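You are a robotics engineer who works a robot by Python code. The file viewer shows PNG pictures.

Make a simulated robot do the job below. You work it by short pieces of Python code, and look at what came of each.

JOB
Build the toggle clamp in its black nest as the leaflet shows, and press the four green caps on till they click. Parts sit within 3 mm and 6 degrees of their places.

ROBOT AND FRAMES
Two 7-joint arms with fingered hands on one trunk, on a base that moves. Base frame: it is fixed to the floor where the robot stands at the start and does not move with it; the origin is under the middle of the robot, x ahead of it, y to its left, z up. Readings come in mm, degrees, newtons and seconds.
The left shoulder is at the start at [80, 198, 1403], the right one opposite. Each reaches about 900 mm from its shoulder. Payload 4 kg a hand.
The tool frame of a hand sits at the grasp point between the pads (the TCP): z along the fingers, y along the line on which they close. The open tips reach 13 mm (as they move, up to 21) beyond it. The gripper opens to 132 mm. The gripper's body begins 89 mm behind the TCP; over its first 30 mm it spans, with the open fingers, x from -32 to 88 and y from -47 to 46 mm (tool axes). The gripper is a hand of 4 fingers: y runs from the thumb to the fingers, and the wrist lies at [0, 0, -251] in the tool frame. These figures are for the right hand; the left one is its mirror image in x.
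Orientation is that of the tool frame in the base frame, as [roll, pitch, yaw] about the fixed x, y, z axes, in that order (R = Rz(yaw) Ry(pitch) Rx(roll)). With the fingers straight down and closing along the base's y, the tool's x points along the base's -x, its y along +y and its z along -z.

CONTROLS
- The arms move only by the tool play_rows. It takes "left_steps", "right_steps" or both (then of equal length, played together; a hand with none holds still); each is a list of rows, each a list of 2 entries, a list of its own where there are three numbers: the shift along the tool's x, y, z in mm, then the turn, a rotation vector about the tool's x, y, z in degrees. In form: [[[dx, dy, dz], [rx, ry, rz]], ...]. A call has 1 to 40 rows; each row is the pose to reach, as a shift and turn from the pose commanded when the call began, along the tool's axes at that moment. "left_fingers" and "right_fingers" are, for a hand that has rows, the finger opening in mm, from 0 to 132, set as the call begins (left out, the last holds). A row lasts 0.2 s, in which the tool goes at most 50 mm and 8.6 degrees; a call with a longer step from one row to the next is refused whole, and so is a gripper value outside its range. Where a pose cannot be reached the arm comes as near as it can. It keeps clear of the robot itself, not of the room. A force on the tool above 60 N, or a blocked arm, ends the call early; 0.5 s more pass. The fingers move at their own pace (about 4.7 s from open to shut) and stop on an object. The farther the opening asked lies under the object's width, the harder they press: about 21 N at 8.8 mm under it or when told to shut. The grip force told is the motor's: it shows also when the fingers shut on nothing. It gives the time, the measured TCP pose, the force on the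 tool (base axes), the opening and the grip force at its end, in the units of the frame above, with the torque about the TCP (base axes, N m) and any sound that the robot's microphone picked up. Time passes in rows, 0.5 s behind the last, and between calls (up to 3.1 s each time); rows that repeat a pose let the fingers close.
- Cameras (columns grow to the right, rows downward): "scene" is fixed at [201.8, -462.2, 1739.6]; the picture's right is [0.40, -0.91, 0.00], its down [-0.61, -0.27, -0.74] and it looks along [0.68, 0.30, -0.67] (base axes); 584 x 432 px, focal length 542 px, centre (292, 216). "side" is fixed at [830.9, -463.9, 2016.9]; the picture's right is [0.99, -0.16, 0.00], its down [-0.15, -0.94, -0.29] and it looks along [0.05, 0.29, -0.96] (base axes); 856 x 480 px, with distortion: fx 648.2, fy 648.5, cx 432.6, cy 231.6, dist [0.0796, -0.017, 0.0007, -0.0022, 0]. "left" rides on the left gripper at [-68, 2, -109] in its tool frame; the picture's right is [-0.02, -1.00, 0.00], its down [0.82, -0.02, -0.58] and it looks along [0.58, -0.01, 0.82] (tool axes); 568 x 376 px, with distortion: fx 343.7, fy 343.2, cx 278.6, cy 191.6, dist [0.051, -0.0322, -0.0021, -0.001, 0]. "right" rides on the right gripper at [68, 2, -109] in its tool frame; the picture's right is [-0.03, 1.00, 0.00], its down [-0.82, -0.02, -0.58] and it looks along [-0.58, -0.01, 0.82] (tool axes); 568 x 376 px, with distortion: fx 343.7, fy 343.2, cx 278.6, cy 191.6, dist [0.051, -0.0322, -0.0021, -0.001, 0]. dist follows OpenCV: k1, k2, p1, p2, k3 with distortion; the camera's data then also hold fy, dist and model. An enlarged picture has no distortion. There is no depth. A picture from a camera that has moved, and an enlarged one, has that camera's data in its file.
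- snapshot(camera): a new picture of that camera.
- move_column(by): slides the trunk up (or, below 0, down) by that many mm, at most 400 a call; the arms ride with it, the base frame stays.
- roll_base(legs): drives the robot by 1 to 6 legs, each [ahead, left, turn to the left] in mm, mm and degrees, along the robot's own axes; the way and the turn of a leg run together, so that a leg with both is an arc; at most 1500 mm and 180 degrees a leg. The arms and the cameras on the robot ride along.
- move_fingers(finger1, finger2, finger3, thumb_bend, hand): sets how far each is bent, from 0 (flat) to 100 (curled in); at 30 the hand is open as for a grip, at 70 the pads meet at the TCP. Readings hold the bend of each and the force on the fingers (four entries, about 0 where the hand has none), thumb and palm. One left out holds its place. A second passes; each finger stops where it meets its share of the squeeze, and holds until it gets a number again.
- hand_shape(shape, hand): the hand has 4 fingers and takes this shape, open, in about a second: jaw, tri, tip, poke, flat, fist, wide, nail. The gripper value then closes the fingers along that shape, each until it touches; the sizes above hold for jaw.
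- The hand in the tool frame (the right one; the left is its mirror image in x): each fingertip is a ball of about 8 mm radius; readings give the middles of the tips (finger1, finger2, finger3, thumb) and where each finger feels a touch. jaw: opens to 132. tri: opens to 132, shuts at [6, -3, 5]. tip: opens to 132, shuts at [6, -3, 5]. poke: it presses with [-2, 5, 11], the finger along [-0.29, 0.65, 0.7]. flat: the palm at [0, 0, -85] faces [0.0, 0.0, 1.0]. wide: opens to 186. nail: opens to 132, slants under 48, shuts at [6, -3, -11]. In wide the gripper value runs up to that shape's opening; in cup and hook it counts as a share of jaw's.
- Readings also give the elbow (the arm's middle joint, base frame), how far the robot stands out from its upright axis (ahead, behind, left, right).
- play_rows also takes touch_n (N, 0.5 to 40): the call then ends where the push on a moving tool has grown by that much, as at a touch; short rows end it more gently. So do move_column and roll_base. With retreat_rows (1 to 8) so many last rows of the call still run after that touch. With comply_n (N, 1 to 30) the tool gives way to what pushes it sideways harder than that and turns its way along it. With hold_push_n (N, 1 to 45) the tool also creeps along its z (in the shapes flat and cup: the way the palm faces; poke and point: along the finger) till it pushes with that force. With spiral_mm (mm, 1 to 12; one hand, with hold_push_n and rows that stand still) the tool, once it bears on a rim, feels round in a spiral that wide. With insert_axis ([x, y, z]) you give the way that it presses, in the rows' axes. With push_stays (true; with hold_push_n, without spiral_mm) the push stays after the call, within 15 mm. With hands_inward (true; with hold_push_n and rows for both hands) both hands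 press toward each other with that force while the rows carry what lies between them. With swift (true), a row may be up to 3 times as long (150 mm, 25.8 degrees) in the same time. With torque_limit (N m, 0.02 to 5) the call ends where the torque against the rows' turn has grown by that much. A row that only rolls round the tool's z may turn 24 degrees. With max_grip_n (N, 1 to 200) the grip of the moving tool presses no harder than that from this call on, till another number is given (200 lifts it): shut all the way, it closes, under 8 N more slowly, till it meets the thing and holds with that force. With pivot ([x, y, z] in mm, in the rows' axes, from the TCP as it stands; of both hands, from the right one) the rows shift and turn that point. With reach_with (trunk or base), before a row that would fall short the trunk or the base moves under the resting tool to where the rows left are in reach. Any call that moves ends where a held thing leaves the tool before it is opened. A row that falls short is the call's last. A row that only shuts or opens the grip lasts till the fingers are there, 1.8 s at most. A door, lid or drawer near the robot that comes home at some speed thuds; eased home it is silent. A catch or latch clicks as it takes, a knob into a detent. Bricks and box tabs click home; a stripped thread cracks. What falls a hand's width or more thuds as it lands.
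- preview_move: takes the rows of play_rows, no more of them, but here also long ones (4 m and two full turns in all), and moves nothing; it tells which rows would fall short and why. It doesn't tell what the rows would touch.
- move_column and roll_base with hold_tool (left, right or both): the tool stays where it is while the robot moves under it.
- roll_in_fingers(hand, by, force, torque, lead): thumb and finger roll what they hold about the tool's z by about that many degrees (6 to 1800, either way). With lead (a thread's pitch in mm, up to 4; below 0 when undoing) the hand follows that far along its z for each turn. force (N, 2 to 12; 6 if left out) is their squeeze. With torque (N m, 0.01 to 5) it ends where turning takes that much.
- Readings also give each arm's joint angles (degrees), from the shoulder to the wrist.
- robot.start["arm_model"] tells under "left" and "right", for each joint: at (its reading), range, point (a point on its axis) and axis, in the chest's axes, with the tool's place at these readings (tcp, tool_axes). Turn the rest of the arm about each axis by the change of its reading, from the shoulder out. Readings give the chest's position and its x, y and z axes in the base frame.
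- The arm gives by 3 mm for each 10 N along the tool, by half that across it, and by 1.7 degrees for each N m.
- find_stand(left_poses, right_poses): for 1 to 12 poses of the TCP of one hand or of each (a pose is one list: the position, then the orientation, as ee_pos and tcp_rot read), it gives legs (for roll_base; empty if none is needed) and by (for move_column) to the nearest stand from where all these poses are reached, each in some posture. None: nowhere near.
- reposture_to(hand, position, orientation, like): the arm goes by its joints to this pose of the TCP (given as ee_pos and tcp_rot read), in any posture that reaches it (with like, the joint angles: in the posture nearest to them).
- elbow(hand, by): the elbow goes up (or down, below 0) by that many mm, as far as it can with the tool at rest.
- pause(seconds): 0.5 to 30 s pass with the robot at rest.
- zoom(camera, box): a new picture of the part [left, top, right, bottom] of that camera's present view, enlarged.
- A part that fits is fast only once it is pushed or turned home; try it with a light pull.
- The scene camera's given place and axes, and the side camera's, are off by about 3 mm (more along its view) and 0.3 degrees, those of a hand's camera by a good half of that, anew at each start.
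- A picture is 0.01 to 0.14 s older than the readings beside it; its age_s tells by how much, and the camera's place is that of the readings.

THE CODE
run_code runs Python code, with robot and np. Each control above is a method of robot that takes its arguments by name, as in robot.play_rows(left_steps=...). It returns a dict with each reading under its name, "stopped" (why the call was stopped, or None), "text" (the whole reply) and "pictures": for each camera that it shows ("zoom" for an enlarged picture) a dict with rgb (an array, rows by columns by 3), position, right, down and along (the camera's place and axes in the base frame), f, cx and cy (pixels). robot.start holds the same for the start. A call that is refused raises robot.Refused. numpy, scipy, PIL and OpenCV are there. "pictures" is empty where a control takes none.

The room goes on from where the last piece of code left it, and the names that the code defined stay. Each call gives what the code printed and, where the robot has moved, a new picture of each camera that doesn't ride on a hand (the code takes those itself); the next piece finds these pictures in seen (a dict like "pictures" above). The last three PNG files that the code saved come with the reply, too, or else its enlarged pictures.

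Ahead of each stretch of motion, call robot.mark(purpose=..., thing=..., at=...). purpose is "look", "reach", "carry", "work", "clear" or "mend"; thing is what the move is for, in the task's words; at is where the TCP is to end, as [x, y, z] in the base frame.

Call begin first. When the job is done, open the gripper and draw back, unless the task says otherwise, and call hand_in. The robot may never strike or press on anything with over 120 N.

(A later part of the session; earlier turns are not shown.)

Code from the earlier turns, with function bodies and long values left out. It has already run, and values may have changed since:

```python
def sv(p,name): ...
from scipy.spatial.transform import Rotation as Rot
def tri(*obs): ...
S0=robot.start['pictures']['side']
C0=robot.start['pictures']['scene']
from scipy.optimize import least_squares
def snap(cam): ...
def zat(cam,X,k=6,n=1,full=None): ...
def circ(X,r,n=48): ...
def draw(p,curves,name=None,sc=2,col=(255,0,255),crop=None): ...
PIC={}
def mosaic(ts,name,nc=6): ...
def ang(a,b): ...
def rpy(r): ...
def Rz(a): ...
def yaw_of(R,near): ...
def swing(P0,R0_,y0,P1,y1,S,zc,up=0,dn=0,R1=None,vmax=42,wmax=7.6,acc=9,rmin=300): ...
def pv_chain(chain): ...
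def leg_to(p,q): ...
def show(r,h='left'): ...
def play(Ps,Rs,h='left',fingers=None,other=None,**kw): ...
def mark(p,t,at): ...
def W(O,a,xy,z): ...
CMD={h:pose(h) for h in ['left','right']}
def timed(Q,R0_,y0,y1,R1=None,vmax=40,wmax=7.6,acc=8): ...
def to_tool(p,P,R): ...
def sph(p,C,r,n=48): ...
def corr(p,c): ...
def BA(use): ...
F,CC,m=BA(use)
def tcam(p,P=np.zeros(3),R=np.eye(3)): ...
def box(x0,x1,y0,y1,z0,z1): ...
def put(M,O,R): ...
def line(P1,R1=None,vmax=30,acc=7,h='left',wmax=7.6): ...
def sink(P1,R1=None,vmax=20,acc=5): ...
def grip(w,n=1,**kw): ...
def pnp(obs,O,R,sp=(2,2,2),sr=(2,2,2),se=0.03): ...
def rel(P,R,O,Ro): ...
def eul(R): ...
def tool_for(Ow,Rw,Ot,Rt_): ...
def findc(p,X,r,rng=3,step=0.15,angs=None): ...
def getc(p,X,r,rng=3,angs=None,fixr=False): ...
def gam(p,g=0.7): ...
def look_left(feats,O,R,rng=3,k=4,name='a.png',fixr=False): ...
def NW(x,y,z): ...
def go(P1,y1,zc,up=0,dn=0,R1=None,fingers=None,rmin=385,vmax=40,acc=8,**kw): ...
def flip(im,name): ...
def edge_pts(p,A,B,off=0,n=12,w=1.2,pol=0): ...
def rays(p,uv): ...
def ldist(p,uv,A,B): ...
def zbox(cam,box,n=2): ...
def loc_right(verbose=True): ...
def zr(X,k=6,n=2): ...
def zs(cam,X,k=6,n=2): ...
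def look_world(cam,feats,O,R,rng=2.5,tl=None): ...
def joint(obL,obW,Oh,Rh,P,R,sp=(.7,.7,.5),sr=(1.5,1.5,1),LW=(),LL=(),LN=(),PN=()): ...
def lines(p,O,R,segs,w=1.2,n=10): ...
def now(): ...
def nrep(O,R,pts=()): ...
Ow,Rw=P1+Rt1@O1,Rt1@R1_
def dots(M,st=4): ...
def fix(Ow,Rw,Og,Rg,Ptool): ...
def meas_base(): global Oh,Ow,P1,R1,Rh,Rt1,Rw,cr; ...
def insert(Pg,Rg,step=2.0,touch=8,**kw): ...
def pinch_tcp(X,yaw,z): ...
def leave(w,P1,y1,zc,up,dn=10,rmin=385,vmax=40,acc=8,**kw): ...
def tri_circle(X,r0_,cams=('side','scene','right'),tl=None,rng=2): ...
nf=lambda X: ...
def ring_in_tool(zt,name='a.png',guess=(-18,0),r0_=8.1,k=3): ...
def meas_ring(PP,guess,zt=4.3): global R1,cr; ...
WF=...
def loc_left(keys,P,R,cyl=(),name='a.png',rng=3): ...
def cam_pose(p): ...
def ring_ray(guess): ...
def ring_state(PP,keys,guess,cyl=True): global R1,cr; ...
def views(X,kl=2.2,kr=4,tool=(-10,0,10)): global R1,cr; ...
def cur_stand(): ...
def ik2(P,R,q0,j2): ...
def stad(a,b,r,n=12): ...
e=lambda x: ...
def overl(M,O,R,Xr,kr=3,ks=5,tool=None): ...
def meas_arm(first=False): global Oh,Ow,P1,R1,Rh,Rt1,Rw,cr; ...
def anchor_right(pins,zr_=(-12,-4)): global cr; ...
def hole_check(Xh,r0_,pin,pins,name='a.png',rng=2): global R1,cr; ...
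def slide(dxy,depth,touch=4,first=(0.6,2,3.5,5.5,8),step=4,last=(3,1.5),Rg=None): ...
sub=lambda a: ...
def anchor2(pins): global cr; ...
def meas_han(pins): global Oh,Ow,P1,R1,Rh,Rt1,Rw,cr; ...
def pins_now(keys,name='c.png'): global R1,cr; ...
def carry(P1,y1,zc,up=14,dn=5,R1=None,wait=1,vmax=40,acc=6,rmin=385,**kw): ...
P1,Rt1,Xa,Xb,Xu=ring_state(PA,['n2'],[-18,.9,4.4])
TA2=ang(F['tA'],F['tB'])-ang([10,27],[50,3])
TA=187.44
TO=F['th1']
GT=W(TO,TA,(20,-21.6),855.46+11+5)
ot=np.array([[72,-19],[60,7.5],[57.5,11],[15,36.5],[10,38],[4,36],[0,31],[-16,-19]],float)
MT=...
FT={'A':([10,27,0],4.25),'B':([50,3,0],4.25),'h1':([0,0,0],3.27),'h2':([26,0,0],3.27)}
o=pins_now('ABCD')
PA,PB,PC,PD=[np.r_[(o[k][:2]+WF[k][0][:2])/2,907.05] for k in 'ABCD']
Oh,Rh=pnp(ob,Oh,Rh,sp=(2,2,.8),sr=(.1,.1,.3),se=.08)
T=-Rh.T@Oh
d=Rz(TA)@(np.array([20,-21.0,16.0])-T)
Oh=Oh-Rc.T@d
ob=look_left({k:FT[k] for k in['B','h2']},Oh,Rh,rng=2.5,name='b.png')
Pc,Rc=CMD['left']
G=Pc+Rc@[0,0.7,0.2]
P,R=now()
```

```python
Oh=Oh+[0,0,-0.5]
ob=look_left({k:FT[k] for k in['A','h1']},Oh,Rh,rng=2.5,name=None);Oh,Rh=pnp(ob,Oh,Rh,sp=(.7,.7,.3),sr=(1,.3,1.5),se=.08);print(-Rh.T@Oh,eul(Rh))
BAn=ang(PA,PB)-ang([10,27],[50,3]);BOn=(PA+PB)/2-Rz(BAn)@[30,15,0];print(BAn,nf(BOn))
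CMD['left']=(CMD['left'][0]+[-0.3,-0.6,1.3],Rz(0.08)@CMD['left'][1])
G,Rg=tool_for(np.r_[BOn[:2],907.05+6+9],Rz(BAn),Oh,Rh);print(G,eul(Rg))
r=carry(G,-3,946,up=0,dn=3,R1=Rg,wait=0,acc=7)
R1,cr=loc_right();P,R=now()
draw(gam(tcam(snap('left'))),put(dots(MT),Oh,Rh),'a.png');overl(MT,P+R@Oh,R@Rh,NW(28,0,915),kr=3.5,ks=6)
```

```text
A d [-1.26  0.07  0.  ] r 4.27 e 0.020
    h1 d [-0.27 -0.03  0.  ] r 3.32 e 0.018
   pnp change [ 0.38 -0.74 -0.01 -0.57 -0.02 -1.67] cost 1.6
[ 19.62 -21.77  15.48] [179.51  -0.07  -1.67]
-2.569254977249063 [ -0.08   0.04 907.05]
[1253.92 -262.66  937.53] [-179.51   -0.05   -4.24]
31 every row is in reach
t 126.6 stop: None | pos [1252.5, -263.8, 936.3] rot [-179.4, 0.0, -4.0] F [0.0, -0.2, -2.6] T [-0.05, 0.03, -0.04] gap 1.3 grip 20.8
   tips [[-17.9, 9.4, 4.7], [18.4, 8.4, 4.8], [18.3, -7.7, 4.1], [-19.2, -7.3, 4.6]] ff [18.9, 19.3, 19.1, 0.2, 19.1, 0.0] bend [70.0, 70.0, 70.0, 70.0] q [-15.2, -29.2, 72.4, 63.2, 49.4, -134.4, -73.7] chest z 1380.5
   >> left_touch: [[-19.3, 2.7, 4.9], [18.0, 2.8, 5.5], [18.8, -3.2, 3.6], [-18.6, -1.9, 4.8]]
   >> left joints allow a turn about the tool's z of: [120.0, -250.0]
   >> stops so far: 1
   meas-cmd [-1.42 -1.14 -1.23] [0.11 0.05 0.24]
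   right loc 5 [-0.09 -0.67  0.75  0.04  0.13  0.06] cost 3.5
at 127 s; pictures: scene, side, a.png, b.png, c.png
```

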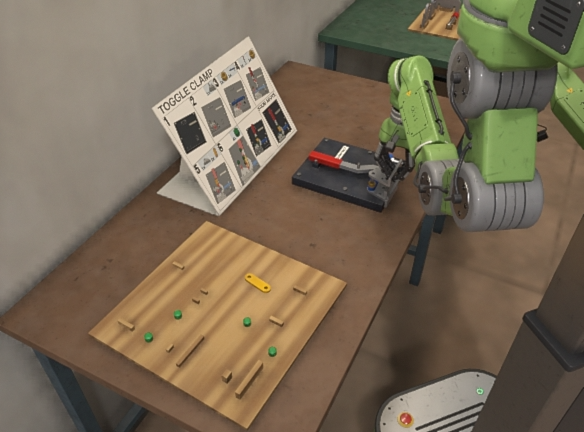

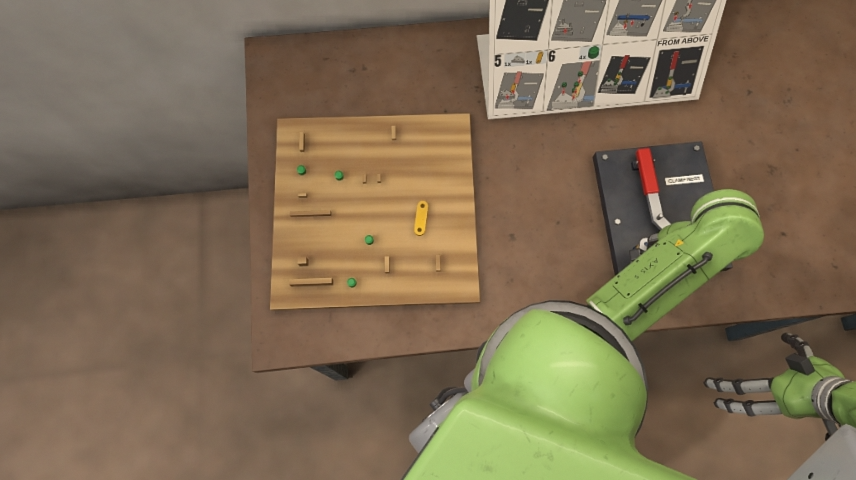

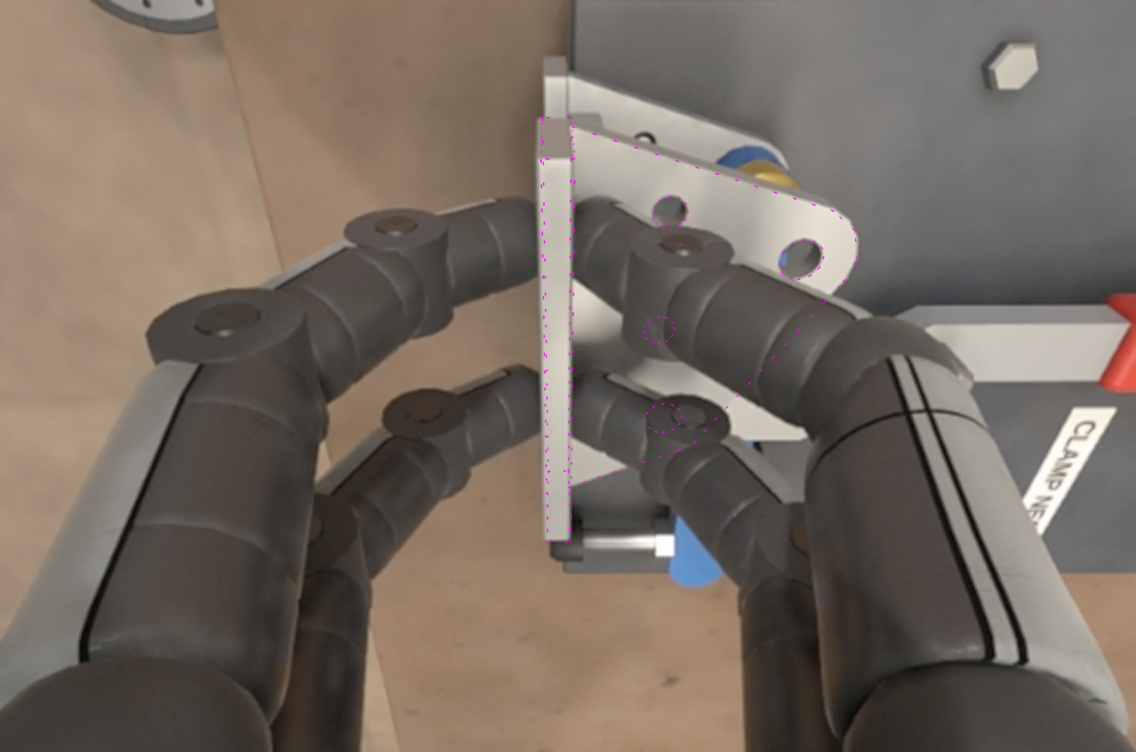

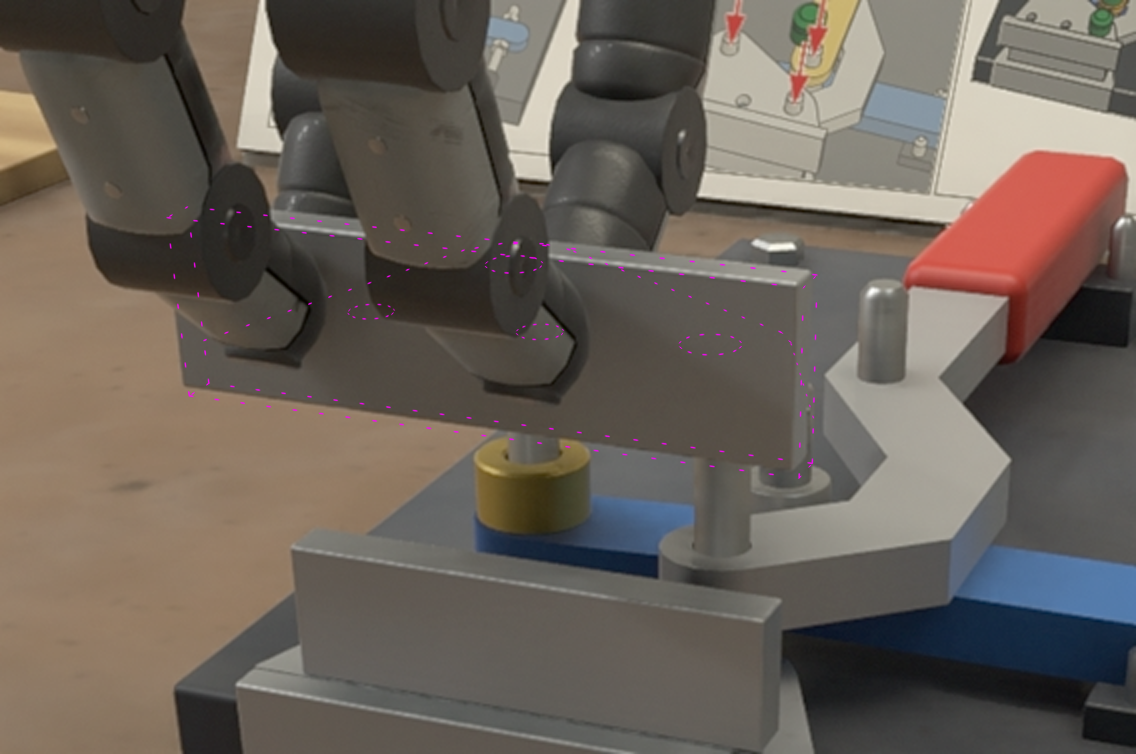

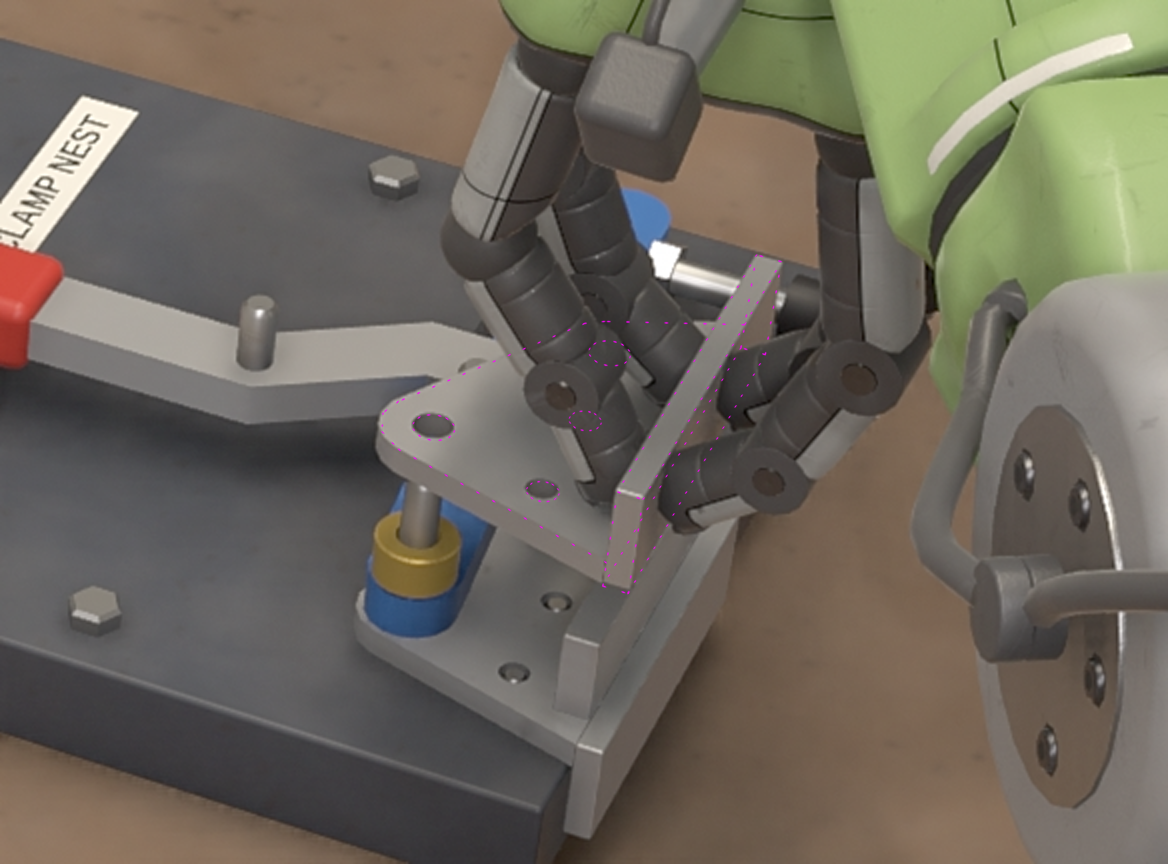

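```python
def flsegs(v):
    x0,x1,y0,y1,h=v
    return [([x0+4,y0,h],[x1-4,y0,h]),([x0+4,y1,h],[x1-4,y1,h]),([x0,y0+1,h],[x0,y1-1,h]),([x1,y0+1,h],[x1,y1-1,h]),([x0+4,y1,0],[x1-4,y1,0])]
v0=[-16,72,-24.4,-19,18];E=[]
for p in [corr(PIC['th2','side'],CC['side']),corr(PIC['th2','scene'],CC['scene'])]:
    E.append([(p,edge_pts(p,TO+Rz(TA)@A,TO+Rz(TA)@B,0,8,0.9)) for A,B in np.array(flsegs(v0))])
def f(v): return np.concatenate([ldist(p,uv,TO+Rz(TA)@A,TO+Rz(TA)@B) for Ec in E for (p,uv),(A,B) in zip(Ec,np.array(flsegs(v)))])
s=least_squares(f,v0,loss='cauchy',f_scale=.2);print('flange',s.x)
anchor_right([PD,PB],zr_=(-13,-6));pr=zr(NW(28,-24,860),k=4)
for xx in(-16,72):
    A,B=BOn*[1,1,0]+Rz(BAn)@[xx,-24.5,851],BOn*[1,1,0]+Rz(BAn)@[xx,-24.5,868];print(xx,np.median(ldist(pr,edge_pts(pr,A,B,0,10,1.2),A,B)))
def meas_top():
    global R1,cr,Ow,Rw,P1,Rt1,Oh,Rh
    R1,cr=loc_right();anchor_right([PD],zr_=(-13,-5));P,R=now();tl=[]
    obL=look_left({k:FT[k] for k in['A','h1']},Oh,Rh,rng=1,name=None)
    obW=look_world('scene',{k:FT[k] for k in['A','h1']},P+R@Oh,R@Rh,rng=2.5,tl=tl)
    O1,R1_,P1,Rt1=joint(obL,obW,Oh,Rh,P,R,sp=(.5,.5,.5),sr=(1.5,.7,.7));Ow,Rw=P1+Rt1@O1,Rt1@R1_
    pl=tcam(zat('left',[8,0,0],k=1.7,full=tcam(snap('left')),n=2));x0,x1,y0,y1,h=FL
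    LL=lines(pl,O1,R1_,[([x0+4,y0,h-.3],[x1-4,y0,h-.3]),([x0+4,y1,h-.3],[x1-4,y1,h-.3])],w=.8,n=8)
    pr=zr(Ow+Rw@[28,-24,5],k=5)
    LW=lines(pr,Ow,Rw,[([x1,y1,2],[x1,y1,15]),([x0,y0,-4],[x0,y0,3]),([45,y1,h],[68,y1,h]),([0,y1,h],[8,y1,h])],w=1.6,n=6)
    Oh,Rh,P1,Rt1=joint(obL,obW,Oh,Rh,P,R,sp=(.5,.5,.5),sr=(1.5,.7,.7),LL=LL,LW=LW);Ow,Rw=P1+Rt1@Oh,Rt1@Rh
    nrep(Ow,Rw);print('   A',Ow+Rw@[10,27,-6]-PA,'B',Ow+Rw@[50,3,-6]-PB,'tcp',P1,'cmd',CMD['left'][0]);mosaic(tl,'a.png',2)
    overl(MT,Ow,Rw,NW(28,0,910),kr=4,ks=6)
FL=s.x.copy();meas_top()
```

```text
flange [-15.52  71.88 -24.59 -19.04  17.68]
   anchor [[-0.04, -0.01, 0.0], [-0.03, -0.01, 0.0]]
-16 0.24063444918984372
72 0.1238966103144711
   right loc 5 [-0.09 -0.68  0.75  0.05  0.12  0.07] cost 3.4
   anchor [[-0.04, -0.01, 0.0]]
    A d [-0.04 -0.17  0.  ] r 4.29 e 0.016
    h1 d [ 0.03 -0.12  0.  ] r 3.34 e 0.013
    scene A d [0.59 0.31 0.  ] e 0.105
    scene h1 d [0.89 0.57 0.  ] e 0.099
   joint: part [ 0.01  0.05 -0.24 -0.39 -0.22  0.06] tool [ 0.24  0.38  0.48  0.01  0.   -0.02] cost 1.5
   joint: part [ 0.01  0.22 -0.07  0.11 -0.23 -0.04] tool [-0.61  0.13  0.92  0.05  0.    0.03] cost 37.6
   nest frame: origin [ -2.27  -0.99 921.95] rot [0.28 0.26 0.69] []
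   A [-2.41 -0.81  8.98] B [-2.23 -0.68  8.68] tcp [1251.87 -263.34  937.17] cmd [1253.92 -262.66  937.53]
at 127 s; pictures: a.png, b.png, c.png
```

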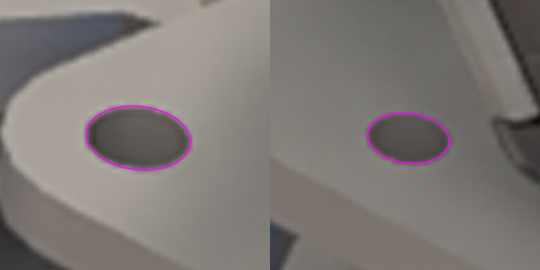

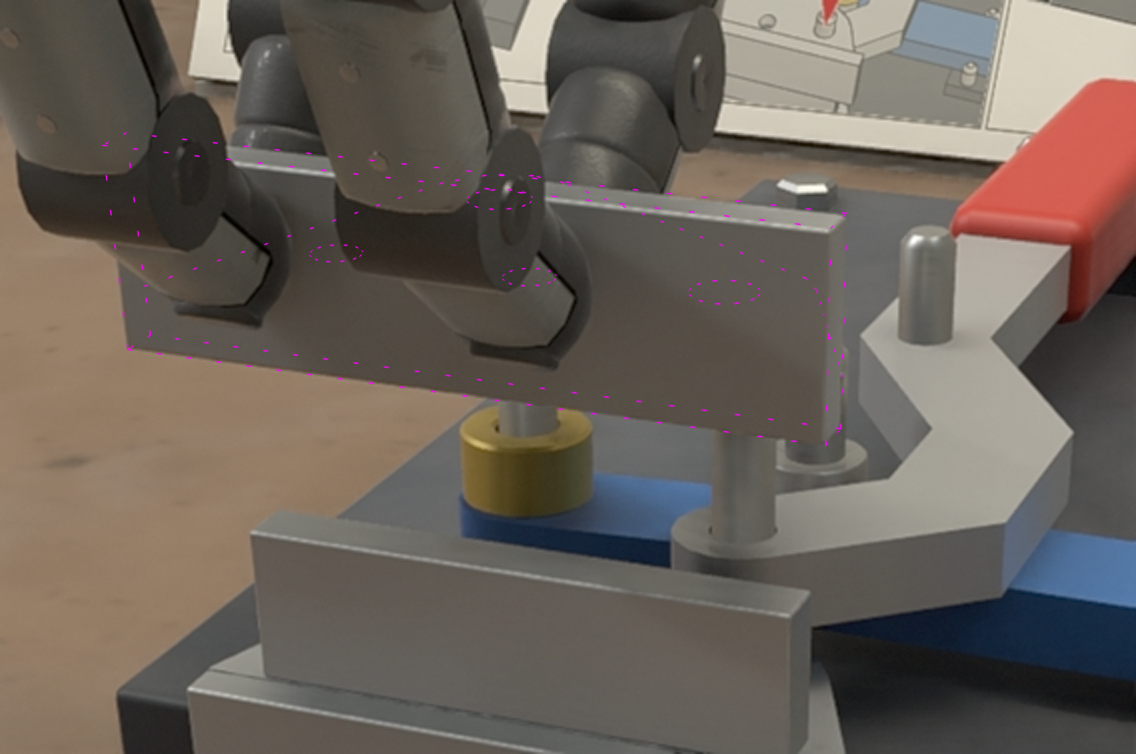

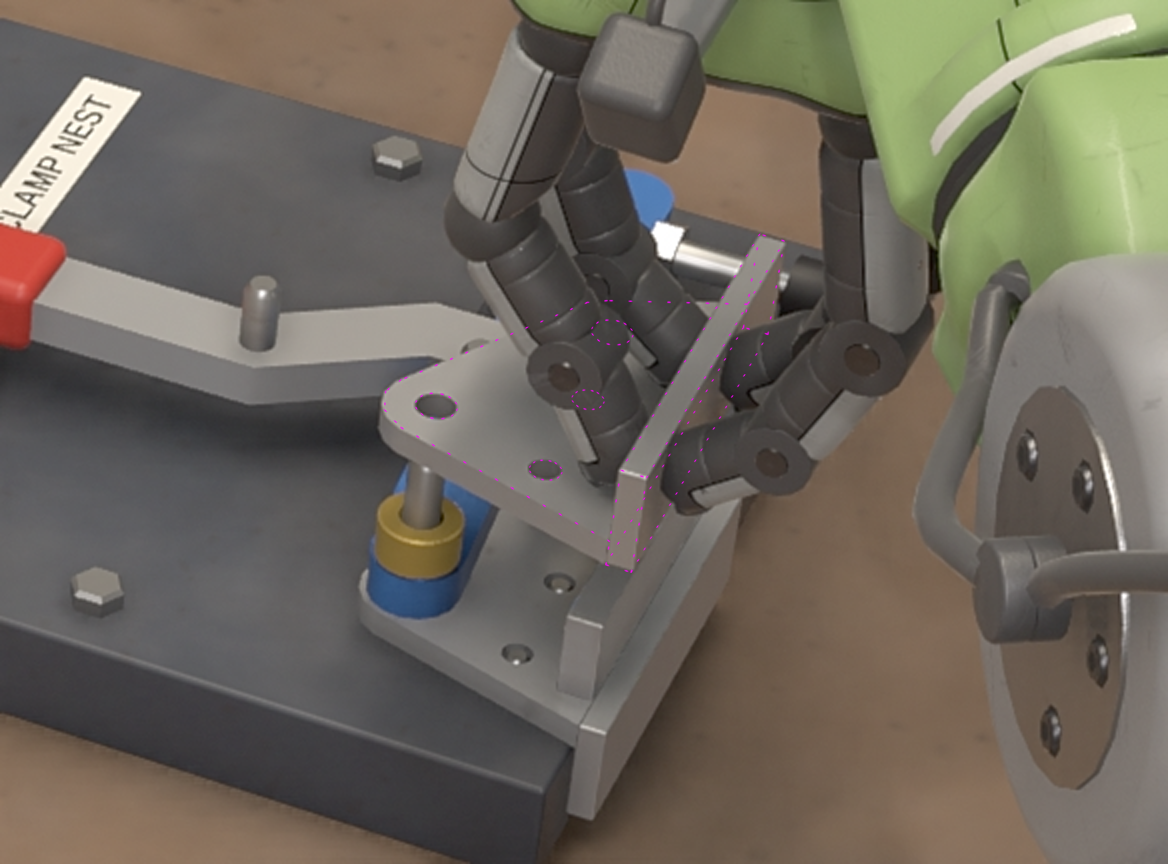

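```python
FL[0]=-15.8
Pg,Rg=fix(Ow,Rw,np.r_[BOn[:2]+[-0.3,-0.2],907.05+6+2.2],Rz(BAn+.1)@rpy([.15,.1,0]),P1)
r=play(*sink(Pg,Rg,vmax=4,acc=2),touch_n=4);meas_top()
```

```text
t 127.6 stop: None | pos [1254.8, -261.6, 929.8] rot [-179.6, 0.1, -4.4] F [-0.5, 0.8, -3.3] T [-0.01, 0.0, 0.0] gap 1.3 grip 20.9
   tips [[-17.9, 9.4, 4.7], [18.4, 8.4, 4.8], [18.3, -7.7, 4.1], [-19.2, -7.3, 4.6]] ff [18.8, 19.3, 19.0, 0.0, 19.1, 0.1] bend [70.0, 70.0, 70.0, 70.0] q [-15.2, -28.2, 71.0, 62.8, 48.8, -133.4, -74.9] chest z 1380.5
   >> left_touch: [[-18.9, 4.5, 6.1], [17.9, 2.8, 5.4], [19.0, -3.3, 3.8], [-17.6, -1.8, 4.8]]
   >> left joints allow a turn about the tool's z of: [120.0, -250.0]
   >> stops so far: 1
   meas-cmd [-0.96  0.37 -1.14] [ 0.06  0.32 -0.  ]
   right loc 6 [-0.15 -0.68  0.68  0.04  0.13  0.07] cost 3.8
   anchor [[0.03, 0.01, -0.0]]
    A d [-0.04 -0.07  0.  ] r 4.29 e 0.011
    h1 d [0.03 0.04 0.  ] r 3.34 e 0.012
    scene A d [ 0.1  -0.31  0.  ] e 0.114
    scene h1 d [ 0.27 -0.05  0.  ] e 0.100
   joint: part [ 0.01 -0.1  -0.11 -0.41 -0.15  0.11] tool [ 0.2  -0.22  0.17  0.   -0.   -0.02] cost 0.7
   joint: part [ 0.36  0.07  1.14  0.88 -0.32 -0.11] tool [-0.62 -0.63  0.27  0.17  0.01  0.01] cost 31.5
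   nest frame: origin [ -0.31   0.19 914.14] rot [1.14 0.73 0.36] []
   A [-0.28  0.29  1.5 ] B [-0.26  0.21  0.52] tcp [1253.51 -262.52  930.02] cmd [1255.76 -261.97  930.94]
at 128 s; pictures: scene, side, a.png, b.png, c.png
```

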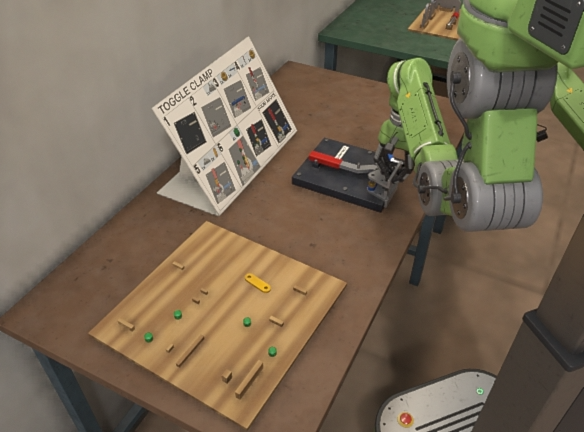

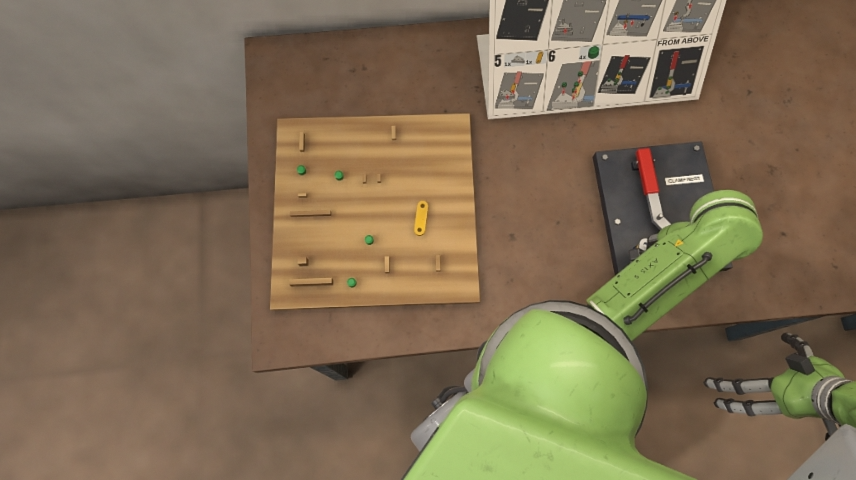

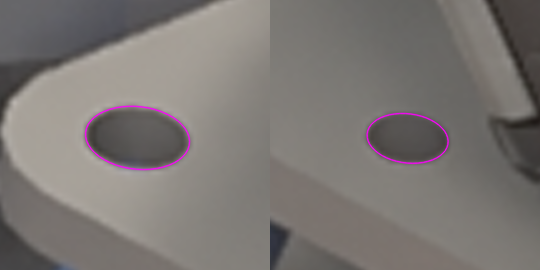

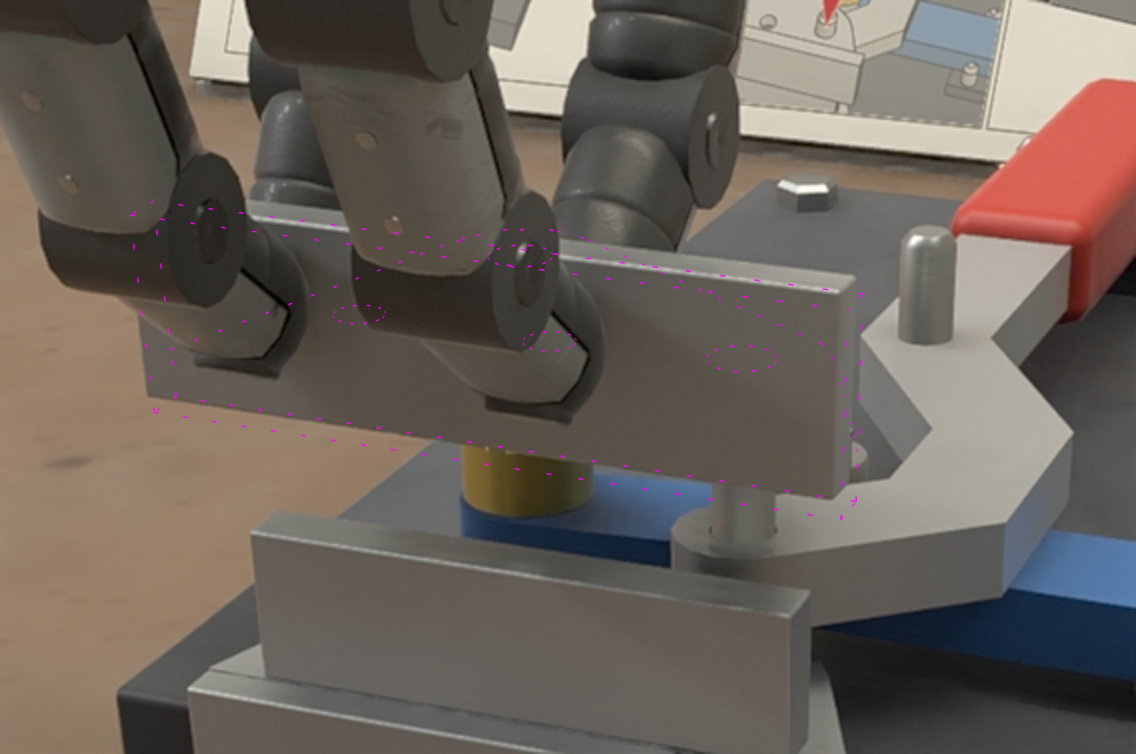

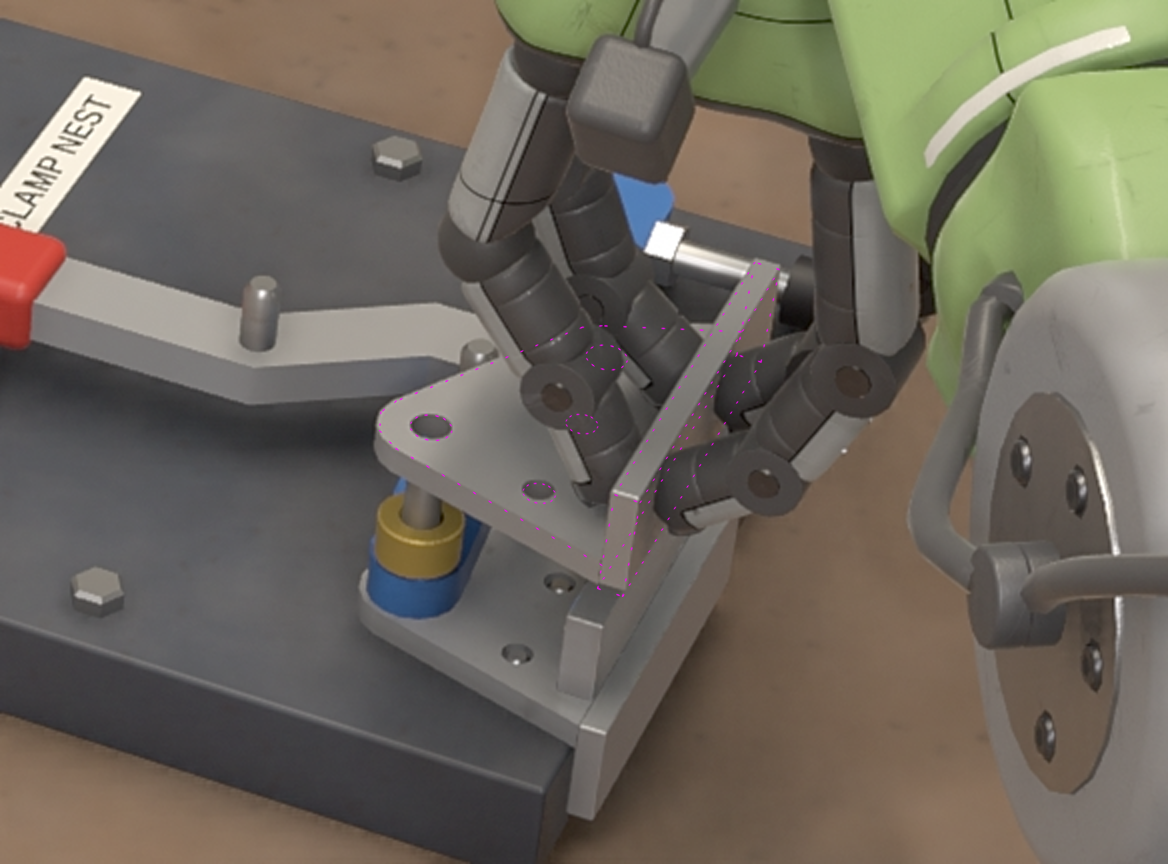

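```python
Oh0,Rh0=None,rpy([179.55,0.1,-1.7]);Oh0=-Rh0@np.array([19.62,-21.6,15.3])
def meas_top():
    global R1,cr,Ow,Rw,P1,Rt1,Oh,Rh
    R1,cr=loc_right();anchor_right([PD],zr_=(-13,-5));P,R=now();P=P+[-.5,0,.5];tl=[]
    obL=look_left({k:FT[k] for k in['A','h1']},Oh0,Rh0,rng=1,name=None)
    obW=look_world('scene',{k:FT[k] for k in['A','h1']},P+R@Oh0,R@Rh0,rng=2.5,tl=tl)
    Oh,Rh,P1,Rt1=joint(obL,obW,Oh0,Rh0,P,R,sp=(.5,.5,.5),sr=(1.5,.7,.7));Ow,Rw=P1+Rt1@Oh,Rt1@Rh
    pl=tcam(zat('left',[8,0,0],k=1.7,full=tcam(snap('left')),n=2));x0,x1,y0,y1,h=FL;pr=zr(Ow+Rw@[28,-24,5],k=5)
    for w in(1.3,.6):
        LL=lines(pl,Oh,Rh,[([x0+2,y0,h-.3],[-4,y0,h-.3]),([55,y0,h-.3],[x1-2,y0,h-.3])],w=.6*w,n=5)
        LW=lines(pr,Ow,Rw,[([x1,y1,8],[x1,y1,16]),([x0,y0,-4],[x0,y0,3]),([-12,y0,-6],[25,y0,-6]),([28,y0,-6],[68,y0,-6])],w=w,n=6)
        Oh,Rh,P1,Rt1=joint(obL,obW,Oh0,Rh0,P,R,sp=(.5,.5,.5),sr=(1.5,.7,.7),LL=LL,LW=LW);Ow,Rw=P1+Rt1@Oh,Rt1@Rh
    nrep(Ow,Rw);print('   A',Ow+Rw@[10,27,-6]-PA,'B',Ow+Rw@[50,3,-6]-PB,'tcp',P1,'cmd',CMD['left'][0])
    overl(MT,Ow,Rw,NW(28,0,910),kr=4,ks=6)
    draw(gam(pl),put(dots(MT),Oh,Rh)+dots([circ(Rt1.T@(PA-P1),2.75)]),'a.png')
meas_top()
```

```text
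right loc 6 [-0.14 -0.68  0.69  0.04  0.13  0.07] cost 3.8
   anchor [[0.03, 0.01, -0.0]]
    A d [-0.16 -0.09  0.  ] r 4.28 e 0.011
    h1 d [-0.06  0.02  0.  ] r 3.34 e 0.016
    scene A d [-0.19 -0.44  0.  ] e 0.088
    scene h1 d [ 0.05 -0.26  0.  ] e 0.074
   joint: part [-0.03 -0.11 -0.07 -0.42 -0.13  0.05] tool [ 0.17 -0.33  0.12 -0.   -0.   -0.01] cost 0.5
   joint: part [-0.12 -0.01 -0.37 -0.47 -0.49  0.1 ] tool [-0.28 -0.39  0.27 -0.    0.01  0.04] cost 5.9
   joint: part [-0.14 -0.02 -0.35 -0.5  -0.46  0.15] tool [-0.33 -0.41  0.3   0.01  0.01  0.01] cost 2.2
   nest frame: origin [ -0.87   0.21 915.59] rot [-0.47  0.51  0.07] []
   A [-0.7   0.12  2.23] B [-0.8  -0.16  2.08] tcp [1253.3  -262.3   930.55] cmd [1255.76 -261.97  930.94]
at 128 s; pictures: b.png, c.png, a.png
```

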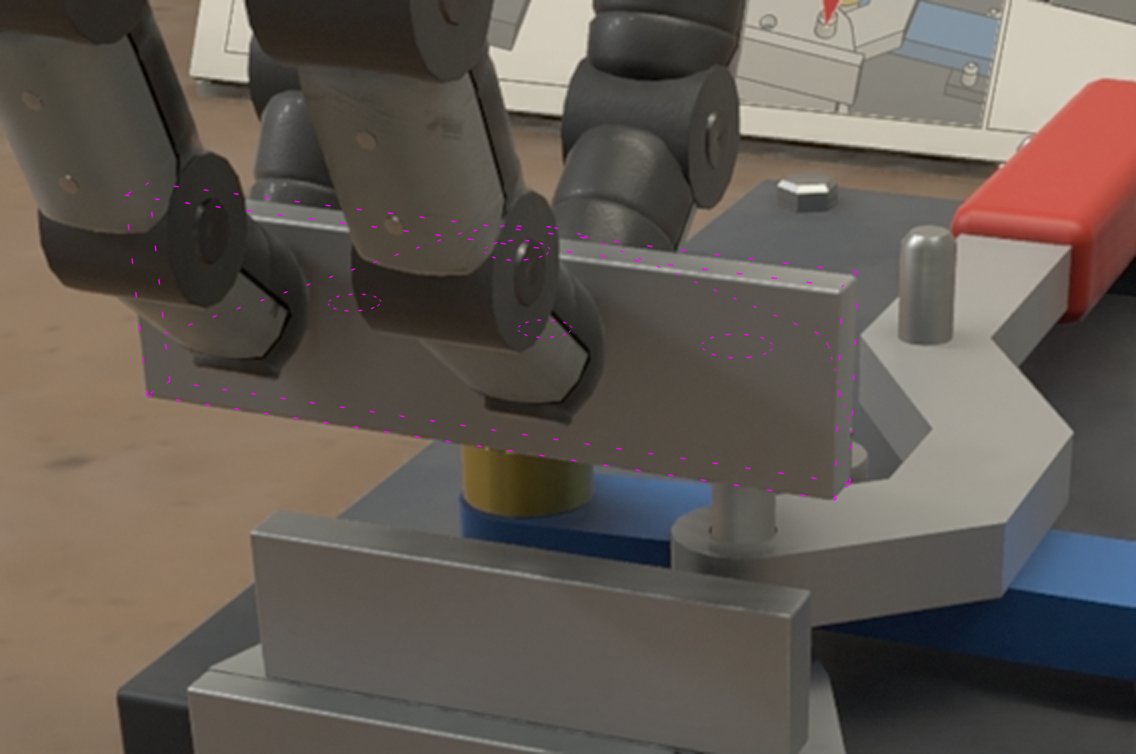

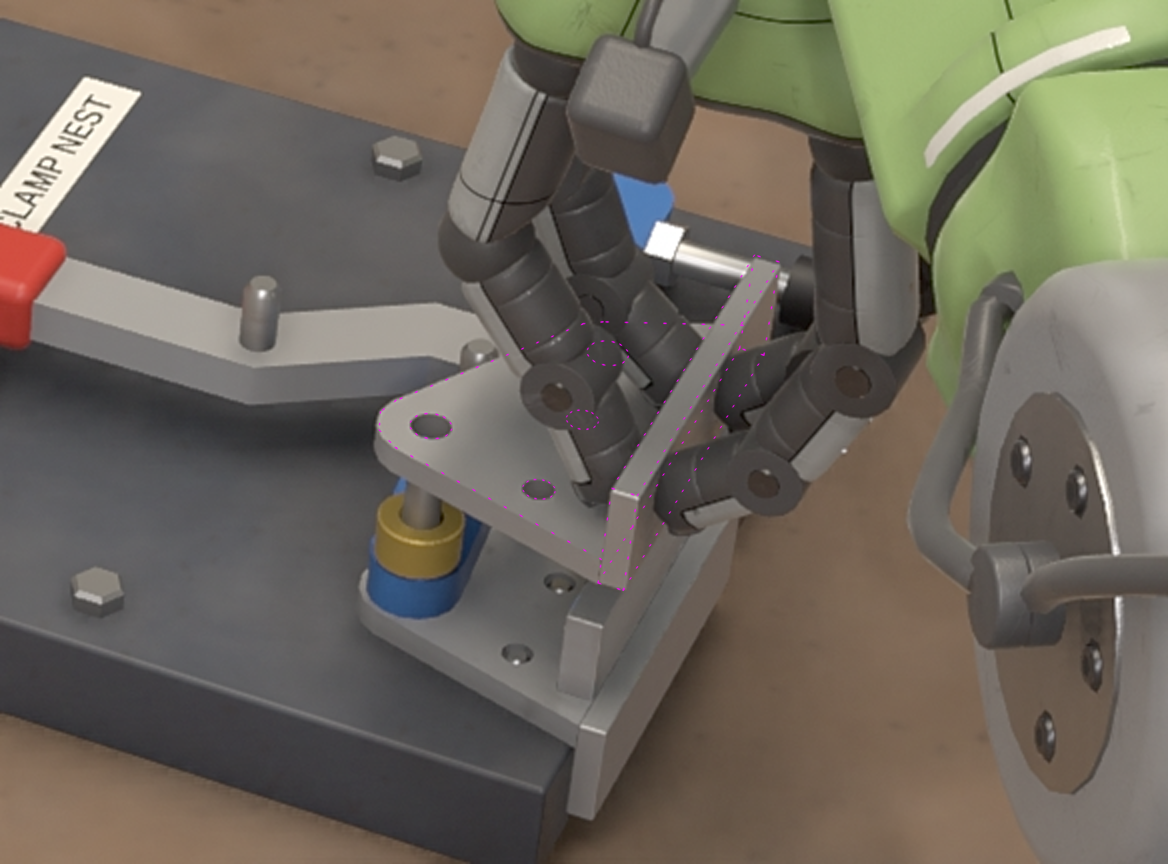

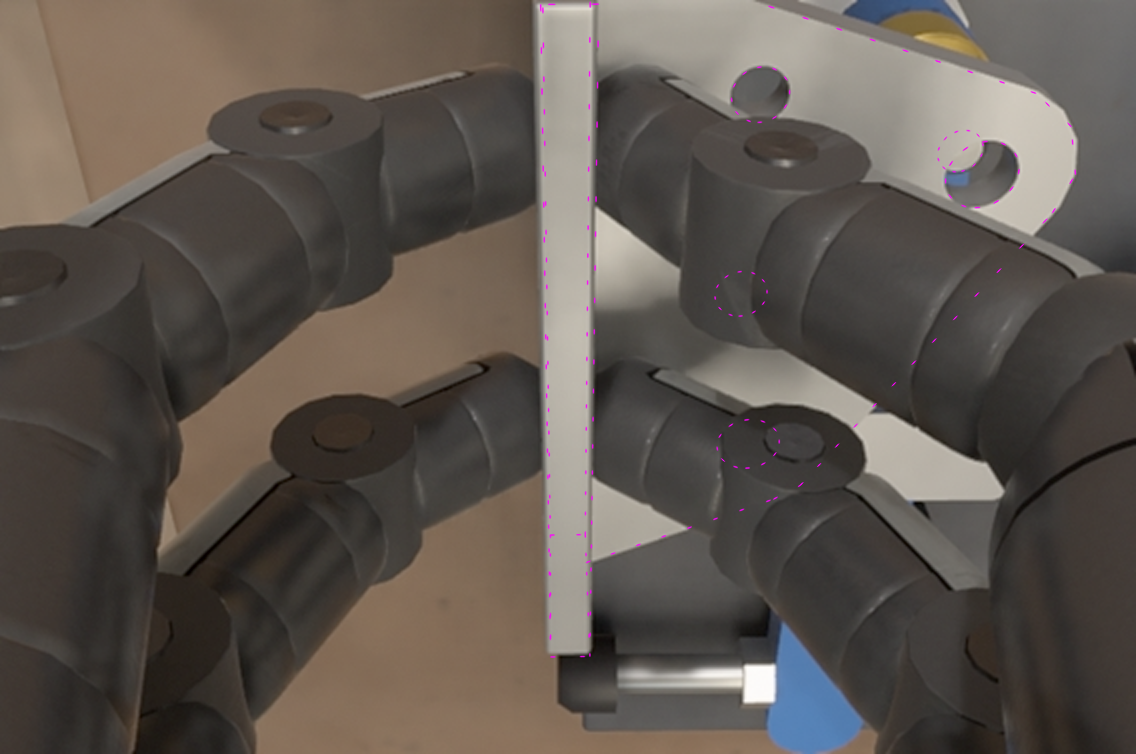

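```python
r=slide(np.array([0.6,-0.1]),915.3-898+1.5,touch=5,first=(0.6,2,3.5,5.2,7.5),Rg=rpy([.3,-.3,.15])@CMD['left'][1])
R1,cr=loc_right();P,R=now();print('plate top z',(P+R@Oh)[2])
overl(MT,np.r_[BOn[:2],898],Rz(BAn),NW(28,0,900),kr=4,ks=6)
draw(gam(tcam(snap('left'))),[],'a.png')
```

```text
t 129.9 stop: None | pos [1255.5, -263.0, 912.1] rot [-179.3, -0.2, -4.5] F [0.3, -1.6, 0.2] T [-0.02, 0.14, 0.04] gap 1.2 grip 21.2
   tips [[-17.9, 9.4, 4.7], [18.4, 8.4, 4.8], [18.8, -6.8, 3.8], [-19.2, -7.3, 4.6]] ff [20.6, 20.4, 19.5, 0.0, 21.6, 0.0] bend [70.0, 70.0, 71.0, 71.0] q [-15.2, -27.4, 67.6, 63.5, 46.2, -129.3, -77.6] chest z 1380.6
   >> left_touch: [[-18.9, 3.8, 5.2], [18.0, 3.1, 5.0], [19.3, -2.7, 4.2], [-20.1, -2.1, 5.3]]
   >> left joints allow a turn about the tool's z of: [110.0, -260.0]
   >> stops so far: 1
   meas-cmd [-0.86 -0.93 -0.04] [ 0.04  0.29 -0.25]
   right loc 6 [-0.16 -0.7   0.88  0.04  0.11  0.06] cost 4.3
plate top z 897.1808593946263
at 130 s; pictures: scene, side, b.png, c.png, a.png
```

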